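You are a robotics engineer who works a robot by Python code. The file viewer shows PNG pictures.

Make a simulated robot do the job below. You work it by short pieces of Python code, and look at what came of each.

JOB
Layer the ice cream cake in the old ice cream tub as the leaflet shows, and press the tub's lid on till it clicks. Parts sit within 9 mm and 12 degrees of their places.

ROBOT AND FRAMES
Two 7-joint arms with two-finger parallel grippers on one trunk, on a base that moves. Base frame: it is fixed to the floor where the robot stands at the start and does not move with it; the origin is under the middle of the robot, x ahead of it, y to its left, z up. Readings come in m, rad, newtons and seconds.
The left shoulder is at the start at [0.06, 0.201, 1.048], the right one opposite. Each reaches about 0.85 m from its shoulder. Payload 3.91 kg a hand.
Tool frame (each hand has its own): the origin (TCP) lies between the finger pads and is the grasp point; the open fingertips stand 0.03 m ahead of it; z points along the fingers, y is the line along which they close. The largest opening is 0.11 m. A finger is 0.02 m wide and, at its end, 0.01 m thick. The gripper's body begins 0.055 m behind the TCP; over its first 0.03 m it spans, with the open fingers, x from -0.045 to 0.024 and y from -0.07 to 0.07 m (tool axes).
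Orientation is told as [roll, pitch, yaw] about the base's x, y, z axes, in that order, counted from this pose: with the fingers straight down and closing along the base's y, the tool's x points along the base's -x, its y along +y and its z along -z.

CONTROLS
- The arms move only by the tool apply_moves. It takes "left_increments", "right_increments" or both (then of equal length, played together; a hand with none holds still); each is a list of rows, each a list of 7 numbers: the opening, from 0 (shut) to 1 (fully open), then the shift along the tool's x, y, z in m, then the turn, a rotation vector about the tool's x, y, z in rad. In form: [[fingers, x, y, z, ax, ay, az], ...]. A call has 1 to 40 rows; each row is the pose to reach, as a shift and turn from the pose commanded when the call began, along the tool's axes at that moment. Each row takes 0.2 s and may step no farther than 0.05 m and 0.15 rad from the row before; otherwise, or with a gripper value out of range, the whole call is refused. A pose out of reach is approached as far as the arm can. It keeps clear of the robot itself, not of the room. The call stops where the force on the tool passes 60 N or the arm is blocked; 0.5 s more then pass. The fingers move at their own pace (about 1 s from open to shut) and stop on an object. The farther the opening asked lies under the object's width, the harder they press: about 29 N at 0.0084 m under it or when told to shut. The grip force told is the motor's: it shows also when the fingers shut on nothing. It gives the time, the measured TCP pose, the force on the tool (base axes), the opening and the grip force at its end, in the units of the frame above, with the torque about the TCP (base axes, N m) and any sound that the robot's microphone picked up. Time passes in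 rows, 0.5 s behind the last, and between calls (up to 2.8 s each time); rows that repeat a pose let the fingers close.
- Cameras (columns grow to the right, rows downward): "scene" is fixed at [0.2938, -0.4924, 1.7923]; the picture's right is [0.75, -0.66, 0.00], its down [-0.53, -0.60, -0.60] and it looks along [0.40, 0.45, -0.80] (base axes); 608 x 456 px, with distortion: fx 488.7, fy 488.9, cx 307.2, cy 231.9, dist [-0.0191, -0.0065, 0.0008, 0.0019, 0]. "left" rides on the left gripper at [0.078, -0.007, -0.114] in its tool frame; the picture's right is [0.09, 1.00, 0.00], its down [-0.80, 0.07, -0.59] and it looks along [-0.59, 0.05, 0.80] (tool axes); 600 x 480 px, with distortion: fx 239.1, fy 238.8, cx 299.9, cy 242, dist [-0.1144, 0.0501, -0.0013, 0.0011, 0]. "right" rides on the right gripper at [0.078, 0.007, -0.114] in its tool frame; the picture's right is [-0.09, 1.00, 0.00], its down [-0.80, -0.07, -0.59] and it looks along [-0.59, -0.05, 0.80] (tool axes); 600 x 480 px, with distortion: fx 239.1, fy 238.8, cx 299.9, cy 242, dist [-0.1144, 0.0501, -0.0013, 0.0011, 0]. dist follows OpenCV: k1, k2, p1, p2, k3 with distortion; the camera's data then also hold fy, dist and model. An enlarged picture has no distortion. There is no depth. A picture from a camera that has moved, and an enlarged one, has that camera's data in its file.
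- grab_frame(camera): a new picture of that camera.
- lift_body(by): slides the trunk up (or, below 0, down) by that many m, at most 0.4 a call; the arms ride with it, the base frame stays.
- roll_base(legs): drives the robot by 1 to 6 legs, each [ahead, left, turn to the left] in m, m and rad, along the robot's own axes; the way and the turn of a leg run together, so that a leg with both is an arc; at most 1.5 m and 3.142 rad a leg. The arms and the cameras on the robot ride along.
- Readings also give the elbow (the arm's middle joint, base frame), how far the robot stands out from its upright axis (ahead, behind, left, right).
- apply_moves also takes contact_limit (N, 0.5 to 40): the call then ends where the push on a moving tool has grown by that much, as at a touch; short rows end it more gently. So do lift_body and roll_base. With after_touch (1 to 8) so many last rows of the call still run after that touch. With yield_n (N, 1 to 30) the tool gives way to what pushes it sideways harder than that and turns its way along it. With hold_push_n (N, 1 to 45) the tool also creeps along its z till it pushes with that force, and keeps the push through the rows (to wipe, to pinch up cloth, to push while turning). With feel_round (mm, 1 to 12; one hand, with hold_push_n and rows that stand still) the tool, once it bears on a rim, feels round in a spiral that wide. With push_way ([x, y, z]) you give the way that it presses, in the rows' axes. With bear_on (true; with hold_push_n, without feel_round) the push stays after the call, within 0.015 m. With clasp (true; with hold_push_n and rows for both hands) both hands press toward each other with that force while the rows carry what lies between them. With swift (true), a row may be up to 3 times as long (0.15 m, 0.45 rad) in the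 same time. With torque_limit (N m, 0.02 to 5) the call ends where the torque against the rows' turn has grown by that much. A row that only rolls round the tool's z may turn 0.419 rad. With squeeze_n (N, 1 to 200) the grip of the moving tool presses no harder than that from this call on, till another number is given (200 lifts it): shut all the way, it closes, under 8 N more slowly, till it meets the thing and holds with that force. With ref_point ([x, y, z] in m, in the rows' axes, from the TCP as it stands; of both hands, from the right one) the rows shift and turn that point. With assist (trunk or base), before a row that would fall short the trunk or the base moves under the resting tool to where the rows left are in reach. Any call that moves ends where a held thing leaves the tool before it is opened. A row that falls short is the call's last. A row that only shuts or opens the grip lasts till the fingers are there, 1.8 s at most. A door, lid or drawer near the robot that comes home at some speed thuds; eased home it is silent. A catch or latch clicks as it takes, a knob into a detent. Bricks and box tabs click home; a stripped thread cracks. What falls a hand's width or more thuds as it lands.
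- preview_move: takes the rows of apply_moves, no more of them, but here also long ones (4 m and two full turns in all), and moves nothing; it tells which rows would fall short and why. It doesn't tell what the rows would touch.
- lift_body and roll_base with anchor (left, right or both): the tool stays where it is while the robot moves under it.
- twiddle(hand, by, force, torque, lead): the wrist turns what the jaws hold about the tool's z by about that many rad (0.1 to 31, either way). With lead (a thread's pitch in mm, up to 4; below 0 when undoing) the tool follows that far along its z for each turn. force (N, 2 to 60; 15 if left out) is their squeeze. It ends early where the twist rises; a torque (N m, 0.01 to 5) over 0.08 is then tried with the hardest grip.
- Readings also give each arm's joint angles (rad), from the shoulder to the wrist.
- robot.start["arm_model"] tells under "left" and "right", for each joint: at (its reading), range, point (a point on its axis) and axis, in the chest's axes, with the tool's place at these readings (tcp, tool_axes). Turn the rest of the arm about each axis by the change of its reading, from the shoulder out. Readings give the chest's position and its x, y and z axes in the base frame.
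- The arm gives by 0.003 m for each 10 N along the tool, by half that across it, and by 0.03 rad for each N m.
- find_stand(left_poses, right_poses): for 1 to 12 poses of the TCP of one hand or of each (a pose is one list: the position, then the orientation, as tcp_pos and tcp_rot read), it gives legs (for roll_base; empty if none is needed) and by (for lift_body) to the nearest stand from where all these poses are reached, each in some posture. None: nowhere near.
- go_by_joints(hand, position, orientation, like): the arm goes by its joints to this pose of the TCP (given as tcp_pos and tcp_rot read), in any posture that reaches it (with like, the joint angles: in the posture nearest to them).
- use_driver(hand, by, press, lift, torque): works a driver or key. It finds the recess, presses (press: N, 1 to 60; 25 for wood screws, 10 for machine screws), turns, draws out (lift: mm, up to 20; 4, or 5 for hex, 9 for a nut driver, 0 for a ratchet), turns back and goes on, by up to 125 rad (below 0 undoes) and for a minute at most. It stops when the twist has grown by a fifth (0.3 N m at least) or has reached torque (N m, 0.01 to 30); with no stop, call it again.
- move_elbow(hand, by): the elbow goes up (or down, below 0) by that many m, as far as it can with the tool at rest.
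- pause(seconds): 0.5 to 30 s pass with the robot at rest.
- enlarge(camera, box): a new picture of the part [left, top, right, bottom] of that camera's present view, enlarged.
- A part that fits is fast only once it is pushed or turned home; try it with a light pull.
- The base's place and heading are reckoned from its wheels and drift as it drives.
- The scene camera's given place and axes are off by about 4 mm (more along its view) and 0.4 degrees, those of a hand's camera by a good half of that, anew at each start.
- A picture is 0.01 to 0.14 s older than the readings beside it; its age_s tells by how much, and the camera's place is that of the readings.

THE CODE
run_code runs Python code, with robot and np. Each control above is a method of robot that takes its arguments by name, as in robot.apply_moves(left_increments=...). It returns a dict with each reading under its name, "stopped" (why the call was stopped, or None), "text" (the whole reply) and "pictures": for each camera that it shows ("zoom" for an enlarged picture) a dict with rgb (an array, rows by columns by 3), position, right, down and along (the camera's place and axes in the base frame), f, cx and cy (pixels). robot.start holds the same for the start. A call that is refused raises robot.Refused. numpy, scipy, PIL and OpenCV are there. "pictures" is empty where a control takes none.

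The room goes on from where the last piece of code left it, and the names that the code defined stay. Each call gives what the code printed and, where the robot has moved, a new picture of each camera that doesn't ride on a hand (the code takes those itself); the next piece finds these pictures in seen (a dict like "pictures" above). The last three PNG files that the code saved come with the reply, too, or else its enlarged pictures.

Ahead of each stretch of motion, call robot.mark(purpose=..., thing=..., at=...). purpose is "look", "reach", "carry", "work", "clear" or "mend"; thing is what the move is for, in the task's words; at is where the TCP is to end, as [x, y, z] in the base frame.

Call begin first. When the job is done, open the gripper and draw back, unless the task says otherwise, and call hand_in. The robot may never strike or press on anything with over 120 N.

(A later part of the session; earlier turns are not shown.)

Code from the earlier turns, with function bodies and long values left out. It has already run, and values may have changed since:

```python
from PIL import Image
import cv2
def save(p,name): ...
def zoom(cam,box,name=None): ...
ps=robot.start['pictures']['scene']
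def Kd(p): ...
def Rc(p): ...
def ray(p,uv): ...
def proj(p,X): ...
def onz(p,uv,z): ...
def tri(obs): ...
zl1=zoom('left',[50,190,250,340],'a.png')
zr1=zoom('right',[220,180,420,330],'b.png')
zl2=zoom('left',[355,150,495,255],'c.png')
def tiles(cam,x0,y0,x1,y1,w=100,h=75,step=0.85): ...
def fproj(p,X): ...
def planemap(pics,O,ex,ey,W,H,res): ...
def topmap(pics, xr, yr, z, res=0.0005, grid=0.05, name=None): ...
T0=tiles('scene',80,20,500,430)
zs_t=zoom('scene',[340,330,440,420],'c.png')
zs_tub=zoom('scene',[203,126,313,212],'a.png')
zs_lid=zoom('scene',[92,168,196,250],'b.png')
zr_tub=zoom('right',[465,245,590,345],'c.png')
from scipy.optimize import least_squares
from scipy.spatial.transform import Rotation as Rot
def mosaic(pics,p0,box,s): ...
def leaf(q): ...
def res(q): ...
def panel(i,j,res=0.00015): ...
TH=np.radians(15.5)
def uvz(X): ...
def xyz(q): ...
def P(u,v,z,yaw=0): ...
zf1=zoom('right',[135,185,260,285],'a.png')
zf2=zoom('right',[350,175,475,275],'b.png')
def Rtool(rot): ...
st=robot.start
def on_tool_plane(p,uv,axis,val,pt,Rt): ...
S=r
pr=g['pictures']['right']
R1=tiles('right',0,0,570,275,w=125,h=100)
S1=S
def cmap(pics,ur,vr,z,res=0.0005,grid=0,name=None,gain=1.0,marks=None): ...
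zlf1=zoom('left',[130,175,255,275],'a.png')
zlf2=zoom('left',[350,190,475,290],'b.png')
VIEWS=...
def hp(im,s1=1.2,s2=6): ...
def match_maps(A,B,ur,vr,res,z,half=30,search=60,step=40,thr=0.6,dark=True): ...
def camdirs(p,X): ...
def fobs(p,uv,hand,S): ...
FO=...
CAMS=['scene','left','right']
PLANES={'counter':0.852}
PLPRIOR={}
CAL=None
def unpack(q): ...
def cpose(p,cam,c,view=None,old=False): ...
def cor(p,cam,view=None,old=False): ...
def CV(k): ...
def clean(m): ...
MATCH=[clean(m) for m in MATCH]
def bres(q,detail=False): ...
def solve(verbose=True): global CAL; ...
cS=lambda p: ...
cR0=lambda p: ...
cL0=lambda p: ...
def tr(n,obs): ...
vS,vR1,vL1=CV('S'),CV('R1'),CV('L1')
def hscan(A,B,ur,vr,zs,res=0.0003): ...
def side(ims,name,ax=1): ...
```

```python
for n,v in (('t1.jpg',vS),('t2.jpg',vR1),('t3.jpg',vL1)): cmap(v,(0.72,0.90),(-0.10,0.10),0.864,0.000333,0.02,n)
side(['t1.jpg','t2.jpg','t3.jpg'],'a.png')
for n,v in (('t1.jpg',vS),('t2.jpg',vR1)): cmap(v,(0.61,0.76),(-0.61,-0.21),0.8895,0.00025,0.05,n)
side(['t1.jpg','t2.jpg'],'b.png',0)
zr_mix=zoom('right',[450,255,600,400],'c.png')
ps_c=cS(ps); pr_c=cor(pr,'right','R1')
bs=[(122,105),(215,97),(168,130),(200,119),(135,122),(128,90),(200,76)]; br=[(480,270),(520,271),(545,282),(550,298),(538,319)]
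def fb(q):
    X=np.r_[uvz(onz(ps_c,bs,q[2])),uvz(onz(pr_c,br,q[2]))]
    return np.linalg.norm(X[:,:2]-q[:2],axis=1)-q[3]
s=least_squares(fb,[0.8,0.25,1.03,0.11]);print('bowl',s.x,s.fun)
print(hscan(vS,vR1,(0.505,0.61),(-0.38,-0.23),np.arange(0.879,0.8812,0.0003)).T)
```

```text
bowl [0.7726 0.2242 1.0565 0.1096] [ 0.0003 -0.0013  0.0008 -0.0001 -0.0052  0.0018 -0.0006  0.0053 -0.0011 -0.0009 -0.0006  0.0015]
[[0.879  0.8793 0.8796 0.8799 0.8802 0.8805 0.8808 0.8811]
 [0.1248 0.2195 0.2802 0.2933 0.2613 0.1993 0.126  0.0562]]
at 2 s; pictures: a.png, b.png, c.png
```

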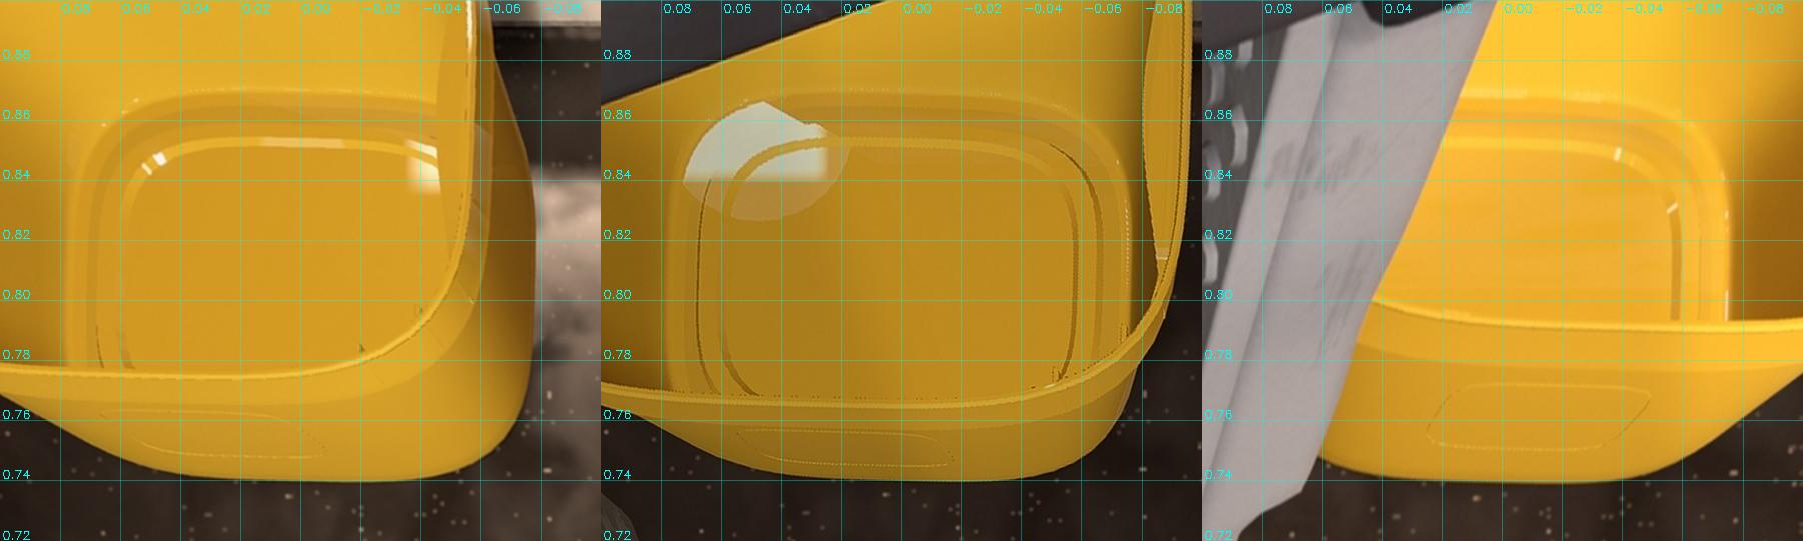

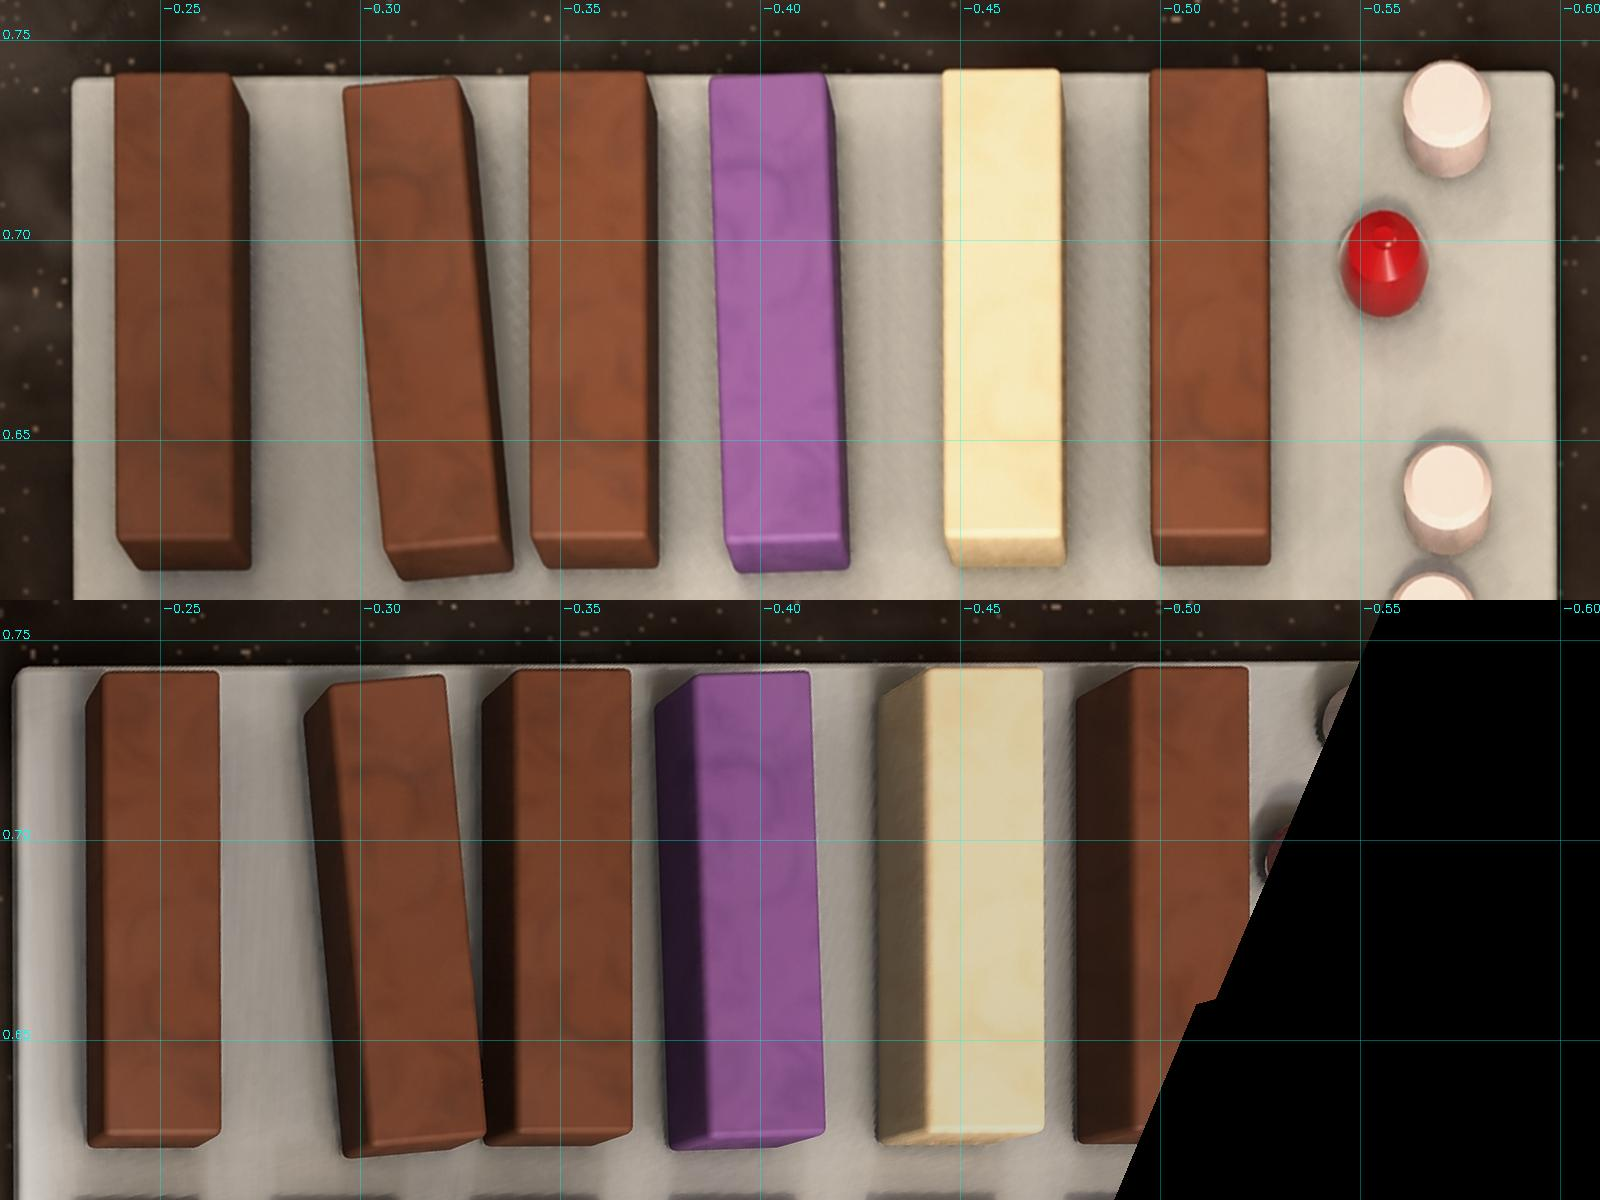

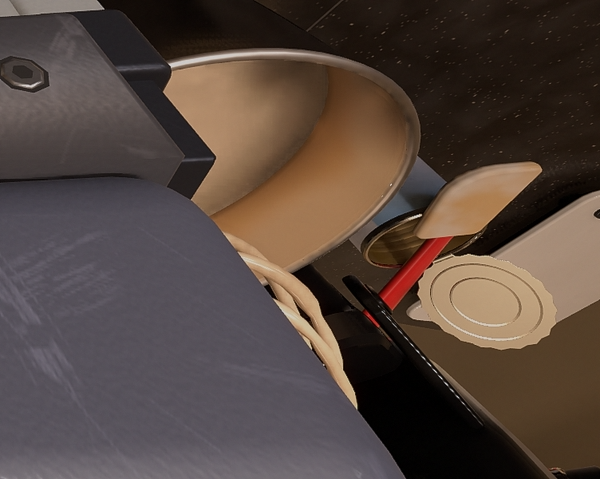

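```python
Rt=Rtool(S1['right_tcp_rot']);pt=np.array(S1['right_tcp_pos'])
for x in (0.02,0.024,0.03): print(on_tool_plane(pr_c,[(108,322),(487,305),(110,332),(480,315),(33,440),(556,425),(150,470),(425,470)],0,x,pt,Rt))
zs_mix=zoom('scene',[115,40,285,190],'a.png')
zs_lh=zoom('scene',[0,10,170,160],'b.png')
MB=mosaic(T0,ps,[110,22,225,140],7); save(MB,'c.png')
```

```text
[[ 0.02   -0.0561 -0.0731]
 [ 0.02    0.0586 -0.074 ]
 [ 0.02   -0.0529 -0.0767]
 [ 0.02    0.0548 -0.077 ]
 [ 0.02   -0.0511 -0.1006]
 [ 0.02    0.0532 -0.1008]
 [ 0.02   -0.0234 -0.1066]
 [ 0.02    0.0271 -0.1073]]
[[ 0.024  -0.0515 -0.076 ]
 [ 0.024   0.0553 -0.0768]
 [ 0.024  -0.0485 -0.0794]
 [ 0.024   0.0517 -0.0797]
 [ 0.024  -0.0468 -0.1016]
 [ 0.024   0.0502 -0.1018]
 [ 0.024  -0.0211 -0.1072]
 [ 0.024   0.0259 -0.1078]]
[[ 0.03   -0.0446 -0.0803]
 [ 0.03    0.0502 -0.0811]
 [ 0.03   -0.0419 -0.0833]
 [ 0.03    0.047  -0.0836]
 [ 0.03   -0.0404 -0.1031]
 [ 0.03    0.0457 -0.1032]
 [ 0.03   -0.0176 -0.1081]
 [ 0.03    0.0241 -0.1086]]
at 2 s; pictures: a.png, b.png, c.png
```

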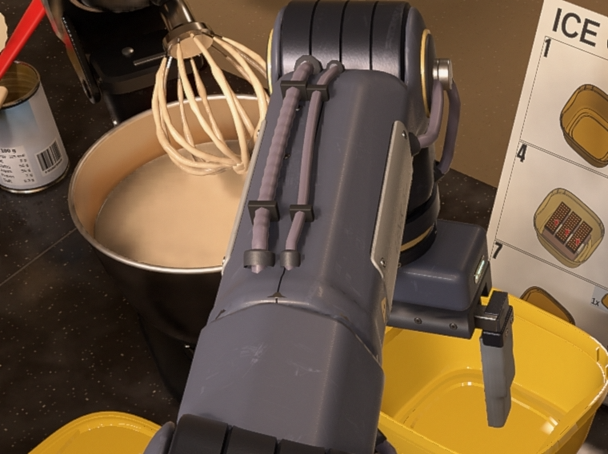

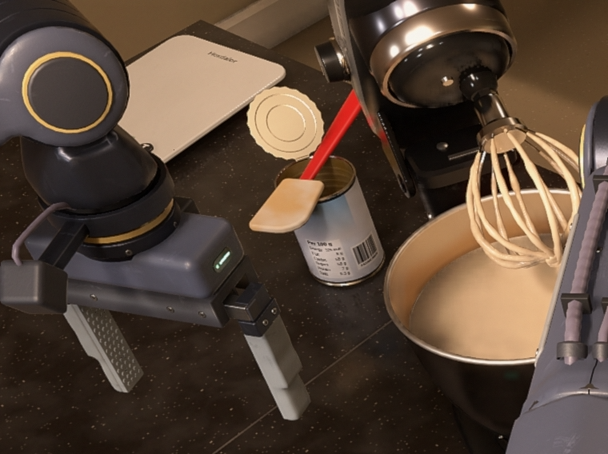

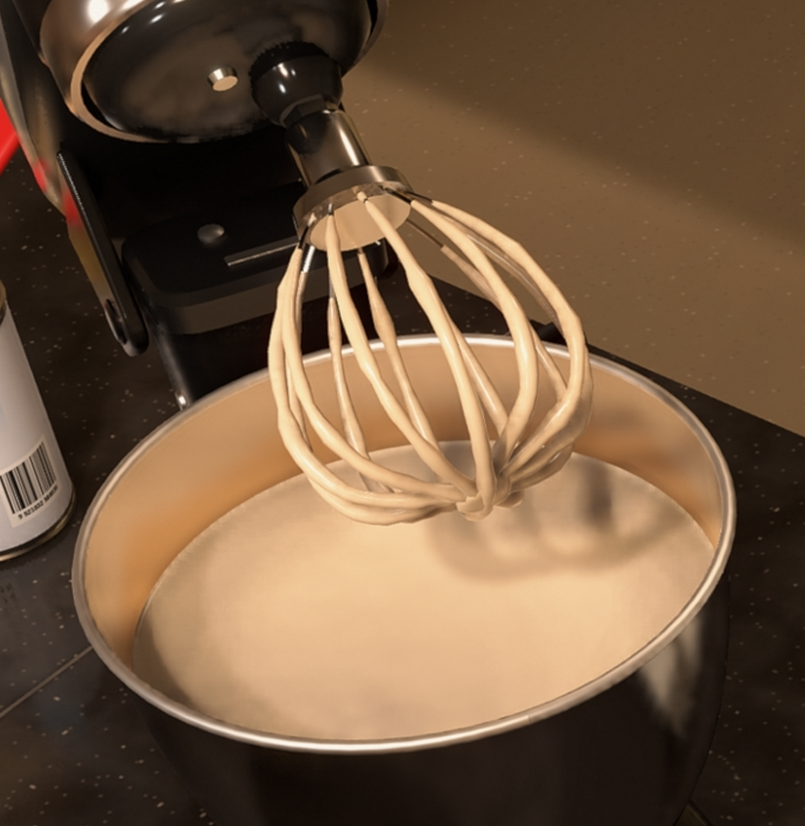

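```python
bs=[(72,580),(100,650),(200,722),(350,755),(520,723),(660,645),(737,520),(690,412),(600,357),(470,335),(240,377),(115,468)]
br=[(200,55),(270,48),(340,57),(400,88),(421,135),(405,182),(360,228)]
def fb(q):
    X=np.r_[uvz(onz(cS(MB),bs,q[2])),uvz(onz(cor(zr_mix,'right','R1'),br,q[2]))]
    return np.linalg.norm(X[:,:2]-q[:2],axis=1)-q[3]
s=least_squares(fb,[0.8,0.25,1.03,0.11]);print('bowl',s.x,s.fun); BOWL=s.x
for z in (1.08,1.11,1.14,1.17): print(z,uvz(onz(cS(MB),[(430,390),(590,380),(485,510),(355,200)],z))[:,:2].ravel())
cmap(vS,(0.71,0.91),(-0.11,0.11),0.9425,0.00025,0.05,'a.png')
cmap(vS,(0.49,0.62),(-0.61,-0.21),0.8798,0.00025,0.05,'t1.jpg')
cmap(vS,(0.61,0.76),(-0.61,-0.21),0.8853,0.00025,0.05,'t2.jpg')
cmap(vR1,(0.61,0.76),(-0.61,-0.21),0.8853,0.00025,0.05,'t3.jpg')
side(['t3.jpg','t2.jpg'],'b.png',0);Image.open('t1.jpg').save('c.png')
```

```text
bowl [0.7757 0.2288 1.0541 0.1108] [-0.0004 -0.0014 -0.0014  0.0019 -0.0004 -0.001   0.0005 -0.0006  0.0001 -0.0003  0.0013  0.0001  0.0009  0.0011 -0.     -0.0007 -0.0001  0.0006 -0.0001]
1.08 [0.8146 0.2461 0.8487 0.2044 0.776  0.1871 0.8838 0.3446]
1.11 [0.7867 0.2123 0.8194 0.1724 0.7497 0.1558 0.853  0.3067]
1.14 [0.7588 0.1786 0.7901 0.1404 0.7234 0.1246 0.8222 0.2688]
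1.17 [0.7309 0.1448 0.7607 0.1084 0.6971 0.0933 0.7914 0.2309]
at 2 s; pictures: a.png, b.png, c.png
```

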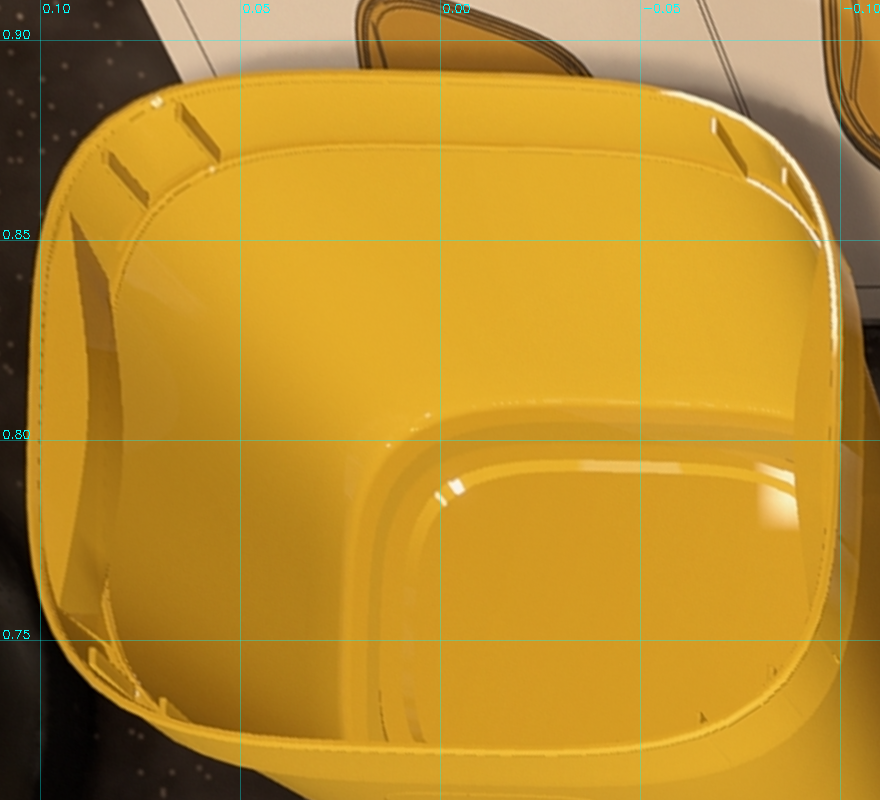

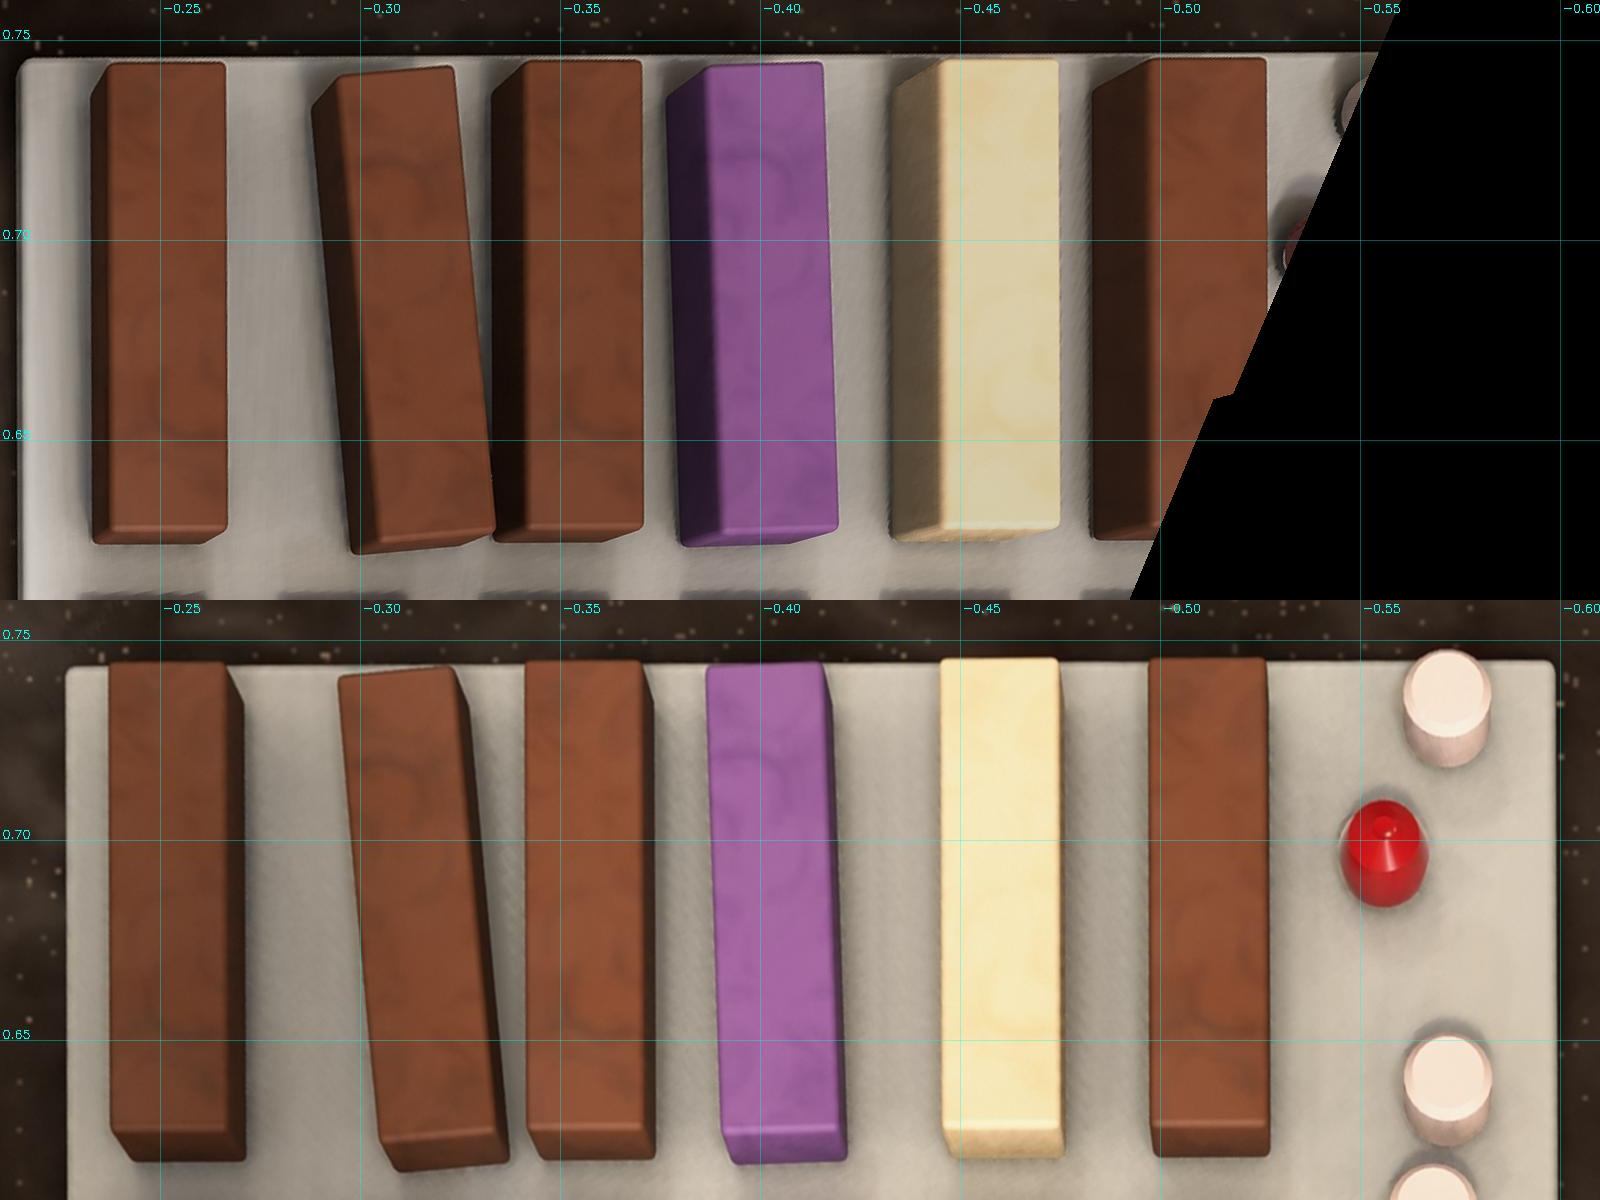

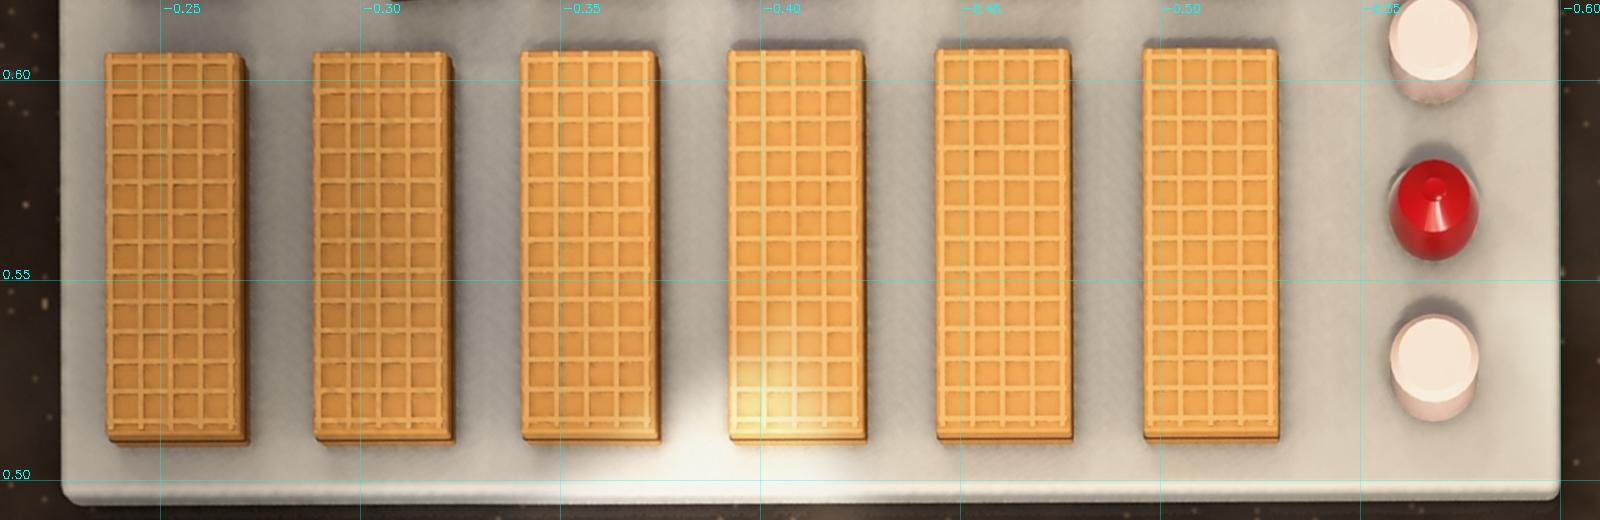

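```python
from scipy.spatial.transform import Slerp
def RY(yaw,pitch=0,roll=0): return Rtool([np.radians(roll),np.radians(pitch),TH+np.radians(yaw)])
def pose(h='right'): return np.array(S[h+'_tcp_pos']),Rtool(S[h+'_tcp_rot'])
def blend(pts,rad):
    pts=[np.array(p,float) for p in pts]; out=[pts[0]]
    if np.isscalar(rad): rad=[rad]*(len(pts)-2)
    for i in range(1,len(pts)-1):
        a,b,c=pts[i-1:i+2]; la=np.linalg.norm(a-b);lc=np.linalg.norm(c-b)
        ra=min(rad[i-1],la*(0.95 if i==1 else 0.5));rc=min(rad[i-1],lc*(0.95 if i==len(pts)-2 else 0.5))
        p0=b+(a-b)/la*ra;p2=b+(c-b)/lc*rc
        out+=[(1-t)**2*p0+2*t*(1-t)*b+t*t*p2 for t in np.linspace(0,1,30)]
    out.append(pts[-1]); out=np.array(out)
    s=np.r_[0,np.cumsum(np.linalg.norm(np.diff(out,axis=0),axis=1))]
    ss=np.linspace(0,s[-1],400)
    return np.stack([np.interp(ss,s,out[:,k]) for k in range(3)],1),ss
def plan(way,R1_,grip,h='right',rad=0.04,vmax=0.23,acc=0.45,turn=(0.0,0.0),g0=None,gsw=0.0):
    p0,R0=pose(h)
    C,ss=blend([p0]+[xyz(w) for w in way],rad); L=ss[-1]; ds=ss[1]
    if R1_ is None: R1_=R0
    rv=Rot.from_matrix(R0.T@R1_).as_rotvec(); ang=np.linalg.norm(rv)
    x=np.clip((ss-turn[0])/max(L-turn[1]-turn[0],1e-6),0,1); fr=0.5*x+0.5*x*x*(3-2*x)
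    v=np.minimum(vmax,0.68/np.maximum(np.gradient(fr,ds)*ang,1e-6)); v[0]=v[-1]=0
    for i in range(1,len(v)): v[i]=min(v[i],np.sqrt(v[i-1]**2+2*acc*ds))
    for i in range(len(v)-2,-1,-1): v[i]=min(v[i],np.sqrt(v[i+1]**2+2*acc*0.5*ds))
    t=np.r_[0,np.cumsum(2*ds/(v[1:]+v[:-1]))]; n=max(1,int(np.ceil(t[-1]/0.2)))
    rows=[]
    for tt in np.linspace(0,t[-1],n+1)[1:]:
        p=np.array([np.interp(tt,t,C[:,k]) for k in range(3)]); f=np.interp(tt,t,fr); s_=np.interp(tt,t,ss)
        g=g0 if (g0 is not None and s_<gsw) else grip
        rows.append([float(g)]+[float(a) for a in (p-p0)@R0]+[float(a) for a in rv*f])
    return rows
def show(h='right'):
    rot=np.degrees(S[h+'_tcp_rot'])-[0,0,np.degrees(TH)]
    extra=[l for l in S['text'].split('\n') if not any(l.startswith(k) for k in ('t:','left_','right_','trunk','robot x','stands','chest'))]
    print('t',S['t'],h,uvz(S[h+'_tcp_pos']),np.round(rot,2),'F',np.round(uvz(S[h+'_force']),1),'w',S[h+'_width'],'g',S[h+'_grasp_force'],'stop',S['stopped'],extra)
def run(rows,h='right',**kw):
    global S
    S=robot.apply_moves(**{h+'_increments':rows},**kw); show(h); return S
def mark(purpose,thing,q): robot.mark(purpose=purpose,thing=thing,at=[float(a) for a in xyz(q)])
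WAF=[(0.5595+0.00024*i,-0.2528-0.05196*i,0.25) for i in range(6)]
TRAY=0.8697
u,v,y=WAF[0]
rows=plan([(u,v,1.0),(u,v,0.95)],RY(y),0.042/0.11,turn=(0,0.03))
print(len(rows),robot.preview_move(right_increments=rows)['text'])
mark('reach','wafer',(u,v,TRAY+0.032))
run(rows); print(list(S['pictures']))
R2=tiles('right',60,0,560,275,w=170,h=136)
save(robot.grab_frame(camera='right')['pictures']['right'],'a.png')
```

```text
10 every row is in reach
t 5.5 right [ 0.5574 -0.2517  0.9496] [-0.11  0.06  0.2 ] F [-0.5  0.1 -0.3] w 0.0419 g 0.1 stop None ["right joints allow a turn about the tool's z of: [2.967, -2.967]"]
[]
at 6 s; pictures: scene, a.png
```

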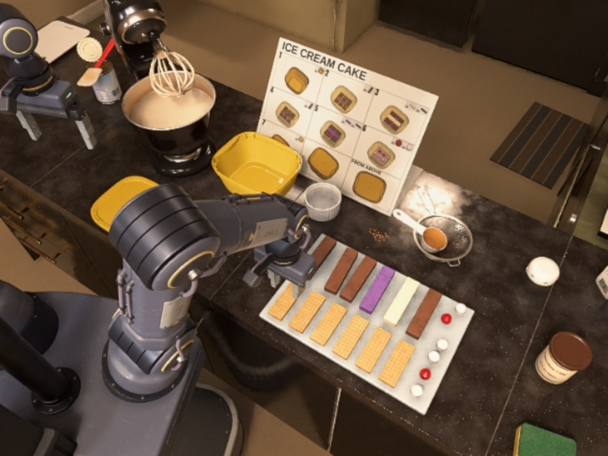

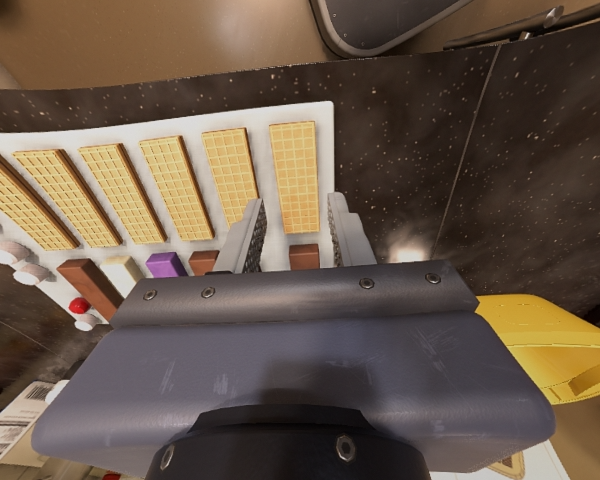

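```python
Rt=Rtool(S1['right_tcp_rot']);pt=np.array(S1['right_tcp_pos'])
CAMT=((R1[0]['position']-pt)@Rt,Rc(R1[0])@Rt)
def tcp_from(p):
    R=Rc(p).T@CAMT[1]; return np.array(p['position'])-R@CAMT[0],R
print(CAMT[0],uvz(tcp_from(R2[0])[0]),uvz(tcp_from(R2[-1])[0]))
print(S['text'])
def addmatch(a,b,pn,ur,vr,res=0.0004,**kw):
    z=CAL['pl'].get(pn,PLANES[pn]); A=CV(a);B=CV(b)
    m=match_maps(cmap(A,ur,vr,z,res),cmap(B,ur,vr,z,res),ur,vr,res,z,**kw)
    print(a,b,pn,len(m),np.median(uvz(m[:,1]-m[:,0]),0) if len(m) else '')
    if len(m)>5: MATCH.append(clean((a,b,camdirs(A[0],m[:,0]),camdirs(B[0],m[:,1]),pn)))
VIEWS['R2']=dict(pics=R2,cam='right',old=False)
addmatch('R2','R1','counter',(0.474,0.7),(-0.5,0.1),search=20)
addmatch('R2','S','counter',(0.474,0.7),(-0.5,0.1),search=20,half=22)
solve()
vS,vR1,vR2=CV('S'),CV('R1'),CV('R2')
print(hscan(vS,vR2,(0.505,0.61),(-0.38,-0.23),np.arange(0.877,0.883,0.0005)).T)
cmap(vS,(0.49,0.64),(-0.51,-0.21),0.8798,0.00025,0.05,'t1.jpg')
cmap(vR2,(0.49,0.64),(-0.51,-0.21),0.8798,0.00025,0.05,'t2.jpg')
side(['t1.jpg','t2.jpg'],'a.png',0)
```

```text
[ 0.0774  0.0074 -0.1152] [ 0.5568 -0.2542  0.9495] [ 0.5568 -0.2542  0.9495]
t: 5.5
left_tcp_pos: [0.4192, 0.3491, 1.1668]
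left_tcp_rot: [0.0, 0.003, 0.624]
left_force: [-0.5, -0.3, 0.3]
left_wrist_torque: [0.01, -0.02, -0.02]
left_width: 0.1102
left_grasp_force: 0.1
left_joint angles: [-0.649, 0.201, -0.045, 1.58, -0.276, 1.567, 0.634]
left_elbow: [0.1061, 0.3521, 1.3748]
right_tcp_pos: [0.6044, -0.0936, 0.9496]
right_tcp_rot: [-0.002, 0.001, 0.274]
right_force: [-0.5, 0.0, -0.3]
right_wrist_torque: [0.0, -0.01, 0.0]
right_width: 0.0419
right_grasp_force: 0.1
right_joint angles: [0.45, -0.068, -0.12, 2.238, -0.419, 0.82, 0.045]
right_elbow: [0.3864, -0.1635, 1.3704]
right joints allow a turn about the tool's z of: [2.967, -2.967]
trunk travel left (down, up): [-0.492, 0.098]
robot x, y, heading: [0.176, 0.0609, 0.619]
stands out: [0.419, 0.287, 0.35, 0.438]
chest position: [0.1761, 0.061, 1.0472]
chest axes: [[0.8111, 0.5849, -0.0009], [-0.5849, 0.8111, 0.0005], [0.0011, 0.0001, 1.0]]
R2 R1 counter 123 [0.0008 0.0012 0.    ]
R2 S counter 112 [0.0008 0.0012 0.    ]
R1 S counter 214 med err mm 0.07
L1 S counter 168 med err mm 0.07
R1 L1 counter 202 med err mm 0.05
R0 R1 counter 61 med err mm 0.07
R0 L1 counter 46 med err mm 0.04
R0 S counter 47 med err mm 0.10
L0 L1 counter 24 med err mm 0.06
L0 R1 counter 39 med err mm 0.08
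L0 S counter 24 med err mm 0.05
R2 R1 counter 123 med err mm 0.04
R2 S counter 112 med err mm 0.05
scene [ 2.1  2.1 -4.9  4.2 -9.7  1. ] +- [1.1 1.  1.4 1.1 1.3 1.4]
left [-2.9 -1.2 -1.2 -1.   2.9  1.2] +- [0.3 0.6 1.2 0.9 1.  1.1]
right [ 2.6 -0.3 -0.4  3.7 -0.6  1.2] +- [0.2 0.6 1.3 0.7 0.9 1. ]
odo [ 4.7  1.3 -6.2] +- [0.6 0.7 0.9]
fing [-0.1  0.1 -0.1  0. ] +- [0.2 0.4 0.9 0.3]
{'counter': np.float64(0.859536746835208)} {'counter': np.float64(0.0014227079687887912)} 30.997899576180384
S [ 0.01  0.01 -0.01  0.07 -0.15  0.02]
R1 [-0.13 -0.44 -0.06 -0.48  0.35 -0.89]
L1 [-0.08 -0.01 -0.14  0.86  0.43 -0.64]
R0 [-0.15 -0.11 -0.36 -0.52  0.79  0.07]
L0 [ 0.1   0.34  0.13 -0.55 -0.43  0.8 ]
R2 [ 0.38  0.15  0.38  0.83 -1.22  1.09]
[[0.877  0.8775 0.878  0.8785 0.879  0.8795 0.88   0.8805 0.881  0.8815 0.882  0.8825 0.883 ]
 [0.1476 0.1254 0.0956 0.1208 0.2232 0.3353 0.3725 0.3199 0.2262 0.1394 0.0773 0.0381 0.0155]]
at 6 s; pictures: a.png
```

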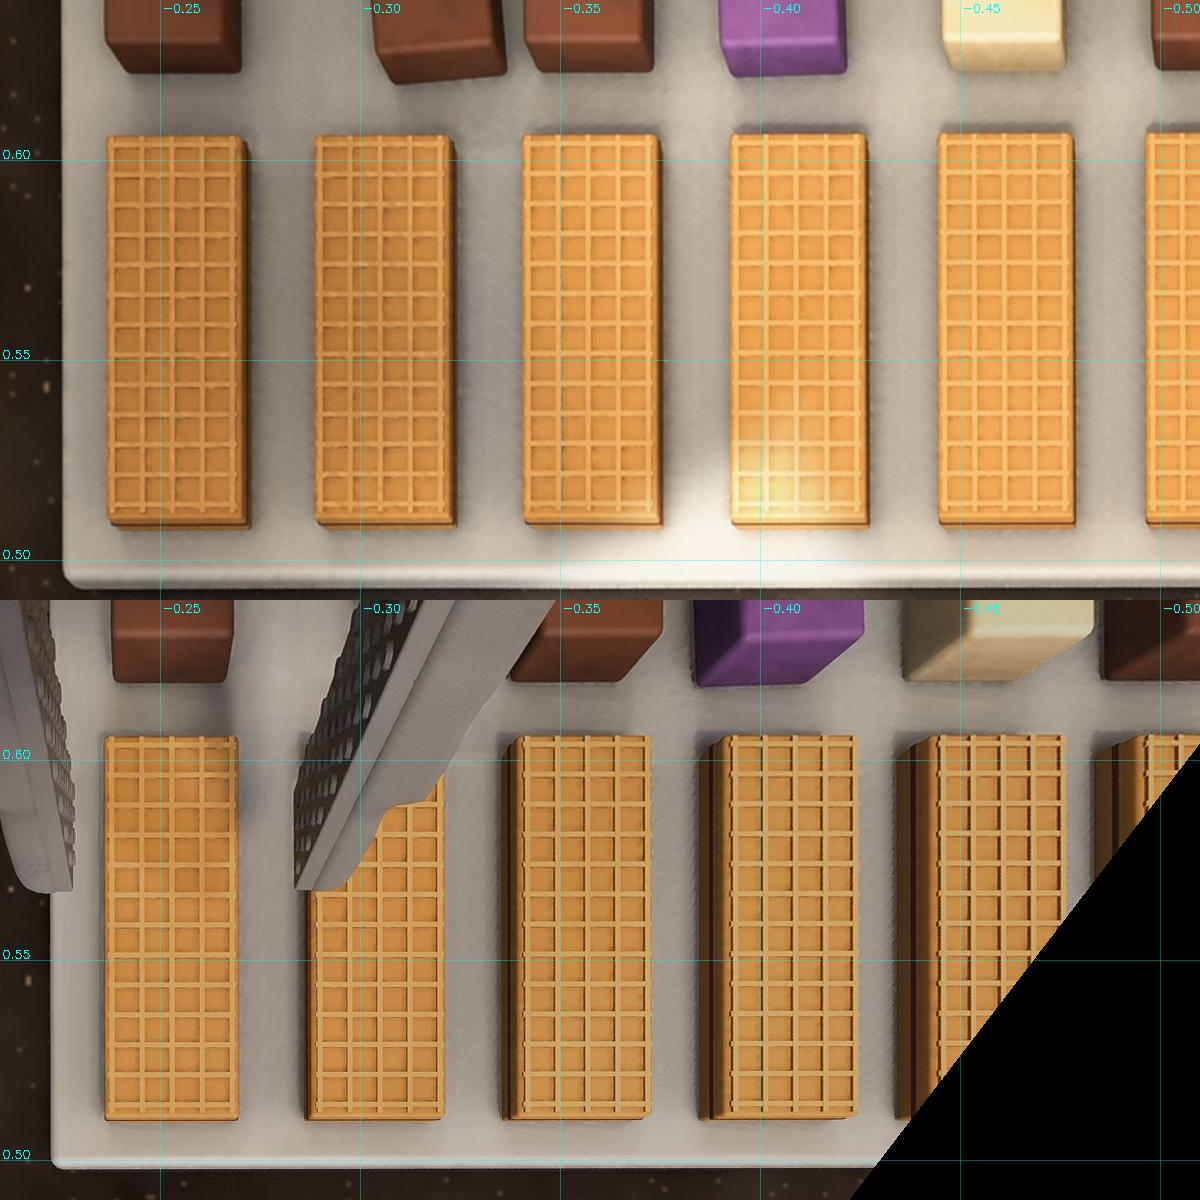

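```python
EST={'right':[xyz([0.558,-0.2528,0.9497]),RY(0.22),3],'left':[np.array([0.4189,0.3494,1.1668]),Rtool([0,0.003,0.624]),3]}
def pose(h='right'): return EST[h][0].copy(),EST[h][1].copy()
def fuse(h,p,R):
    e=EST[h]; e[2]=min(e[2]+1,4); k=1/e[2]
    if np.linalg.norm(p-e[0])>0.004: print('estimate reset',uvz(p-e[0])); k=1;e[2]=1
    e[0]=e[0]+k*(p-e[0]); e[1]=e[1]@Rot.from_rotvec(k*Rot.from_matrix(e[1].T@R).as_rotvec()).as_matrix()
def run(rows,h='right',**kw):
    global S
    S=robot.apply_moves(**{h+'_increments':rows},**kw)
    e=EST[h]; l=np.array(rows[-1]); e[0]=e[0]+e[1]@l[1:4]; e[1]=e[1]@Rot.from_rotvec(l[4:]).as_matrix()
    if S['stopped'] or 'hold_push_n' in kw or 'yield_n' in kw: e[2]=0
    inn=uvz(np.array(S[h+'_tcp_pos'])-e[0])*1000
    fuse(h,np.array(S[h+'_tcp_pos']),Rtool(S[h+'_tcp_rot'])); show(h); print('   innov mm',np.round(inn,1)); return S
def show(h='right'):
    rot=np.degrees(S[h+'_tcp_rot'])-[0,0,np.degrees(TH)]
    extra=[l for l in S['text'].split('\n') if not any(l.startswith(k) for k in ('t:','left_','right_','trunk','robot x','stands','chest','right joints allow','left joints allow'))]
    print('t',S['t'],h,uvz(S[h+'_tcp_pos']),np.round(rot,2),'F',np.round(uvz(S[h+'_force']),1),'w',S[h+'_width'],'g',S[h+'_grasp_force'],'stop',S['stopped'],extra)
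WAF=[(0.5587+0.00012*i,-0.2531-0.0520*i,0.15) for i in range(6)]
u,v,y=WAF[0]
run(plan([(u,v,TRAY+0.033)],RY(y),0.042/0.11,vmax=0.08))
save(zoom('right',[200,120,400,280]),'a.png')
assert abs(S['right_force'][2])<3
run([[0,0,0,0,0,0,0]],squeeze_n=10)
save(zoom('right',[200,120,400,280]),'b.png')
```

```text
t 6.8 right [ 0.5598 -0.2536  0.904 ] [-0.17  0.06  0.03] F [-0.  -0.9  0.4] w 0.0419 g 0.1 stop None []
   innov mm [ 1.1 -0.5  1.3]
t 8.1 right [ 0.5596 -0.2534  0.9039] [0.23 0.   0.03] F [ 0.1 -0.7  1. ] w 0.0335 g 8.4 stop None []
   innov mm [ 0.7 -0.1  0.9]
at 8 s; pictures: scene, a.png, b.png
```

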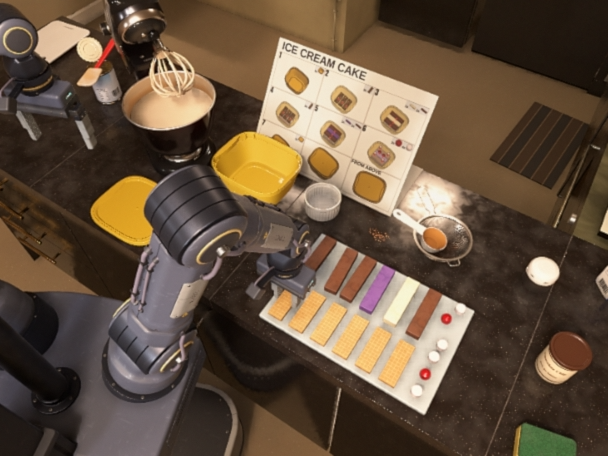

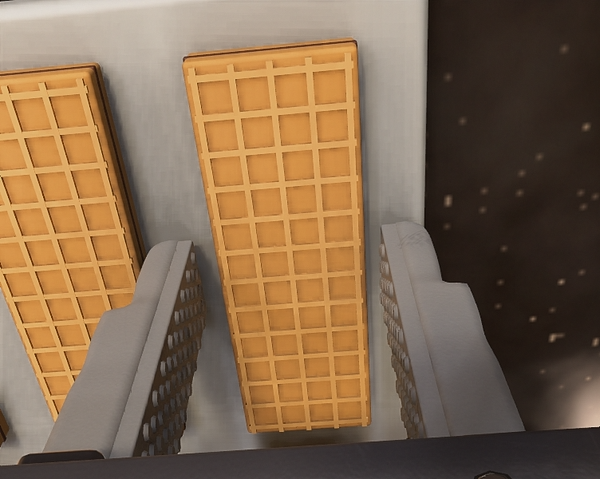

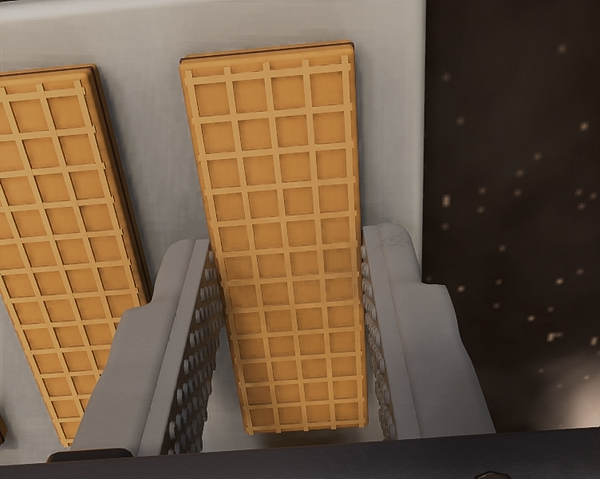

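```python
TUB=np.array([0.8060,0.0010]);TYAW=-1.2
def tubp(du,dv):
    a=np.radians(TYAW); return TUB+np.array([[np.cos(a),-np.sin(a)],[np.sin(a),np.cos(a)]])@[du,dv]
ZC=1.0
c=uvz(pose()[0]); GZ=c[2]-TRAY; print(c,GZ)
t=tubp(0,0.0405)
rows=plan([(c[0],c[1],0.97),(0.70,-0.10,ZC),(t[0],t[1]-0.014,ZC),(t[0],t[1]-0.010,0.96)],RY(TYAW),0,turn=(0.03,0.03))
print(len(rows),robot.preview_move(right_increments=rows)['text'])
mark('carry','wafer',(t[0],t[1],0.863+GZ))
run(rows)
R3=tiles('right',40,0,560,275,w=170,h=136)
save(robot.grab_frame(camera='right')['pictures']['right'],'a.png')
save(zoom('left',[30,120,330,360]),'b.png')
```

```text
[ 0.5591 -0.2533  0.9032] 0.033543750000000094
14 every row is in reach
t 11.3 right [0.8075 0.0336 0.9588] [ 0.    0.06 -1.  ] F [-0.2  0.3  0.3] w 0.0335 g 7.9 stop None []
   innov mm [ 0.6  2.1 -1.2]
at 11 s; pictures: scene, a.png, b.png
```

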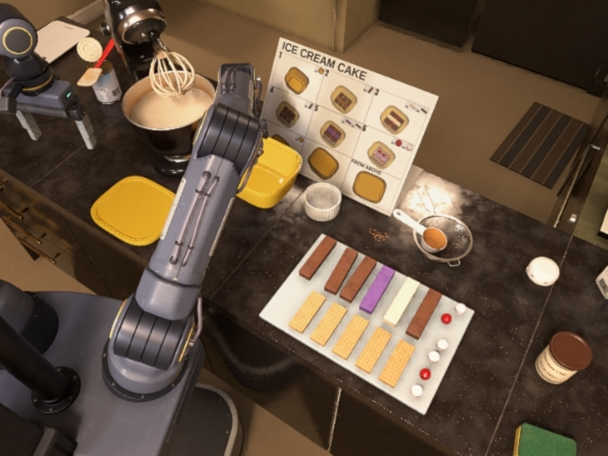

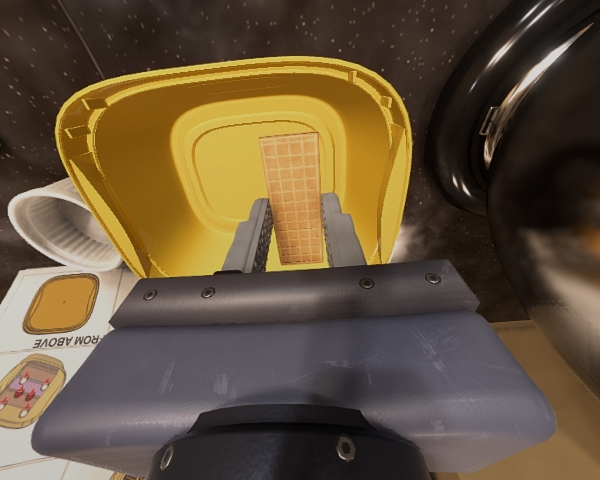

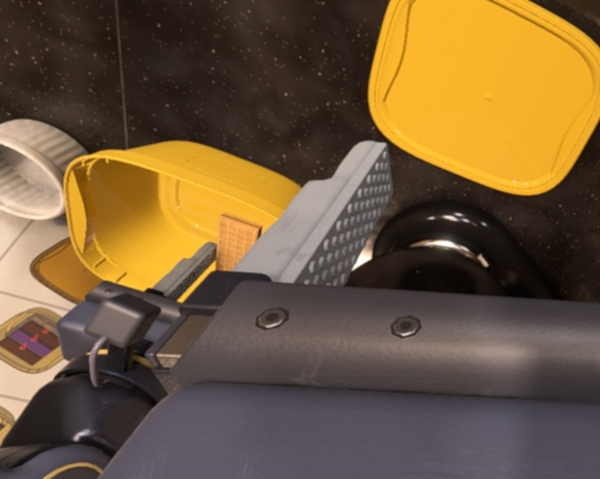

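```python
VIEWS['R3']=dict(pics=R3,cam='right',old=False)
addmatch('R3','R1','counter',(0.6,0.8),(-0.2,0.17),search=20,half=24,step=30)
addmatch('R3','S','counter',(0.6,0.8),(-0.2,0.17),search=20,half=24,step=30)
_b=bres
def bres(q,detail=False):
    r=_b(q,detail); n=6*len(VIEWS); k=len(PLPRIOR); e=len(r)-k
    r[e-n:e]*=np.tile([0.4/0.7]*3+[1/1.5]*3,len(VIEWS)); return r
solve(False)
vS,vR3=CV('S'),CV('R3')
cmap(vS,(0.71,0.90),(-0.11,0.11),0.9425,0.00025,0.05,'t1.jpg');cmap(vR3,(0.71,0.90),(-0.11,0.11),0.9425,0.00025,0.05,'t2.jpg');side(['t1.jpg','t2.jpg'],'a.png')
cmap(vS,(0.71,0.90),(-0.11,0.11),0.864,0.00025,0.05,'t1.jpg');cmap(vR3,(0.71,0.90),(-0.11,0.11),0.864,0.00025,0.05,'t2.jpg');side(['t1.jpg','t2.jpg'],'b.png')
```

```text
R3 R1 counter 12 [-0.0001 -0.0002  0.    ]
R3 S counter 25 [ 0.0001 -0.0002  0.    ]
scene [ 2.2  2.1 -4.3  4.1 -9.4  1. ] +- [1.4 1.2 1.8 1.6 1.7 1.8]
left [-2.9 -1.3 -0.9 -1.2  2.9  1. ] +- [0.3 0.6 1.3 1.2 1.3 1.3]
right [ 2.7 -0.2 -0.2  3.7 -0.2  1. ] +- [0.3 0.6 1.3 0.9 1.1 1.2]
odo [ 4.7  1.3 -5.8] +- [0.8 0.9 1.3]
fing [-0.1  0.  -0.1 -0. ] +- [0.2 0.4 0.9 0.3]
{'counter': np.float64(0.8593876751521513)} {'counter': np.float64(0.0014254556970955618)} 27.750865603749673
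S [ 0.04  0.04 -0.03  0.14 -0.33  0.04]
R1 [-0.13 -0.53  0.02 -0.35 -0.1  -0.65]
L1 [-0.09 -0.03 -0.16  1.13  0.41 -0.4 ]
R0 [-0.12 -0.19 -0.54 -0.51  0.81  0.13]
L0 [ 0.05  0.57  0.16 -0.82 -0.31  0.71]
R2 [ 0.48  0.09  0.44  0.98 -1.69  1.41]
R3 [-0.01  0.01  0.01 -0.04  0.96 -0.35]
at 11 s; pictures: a.png, b.png
```

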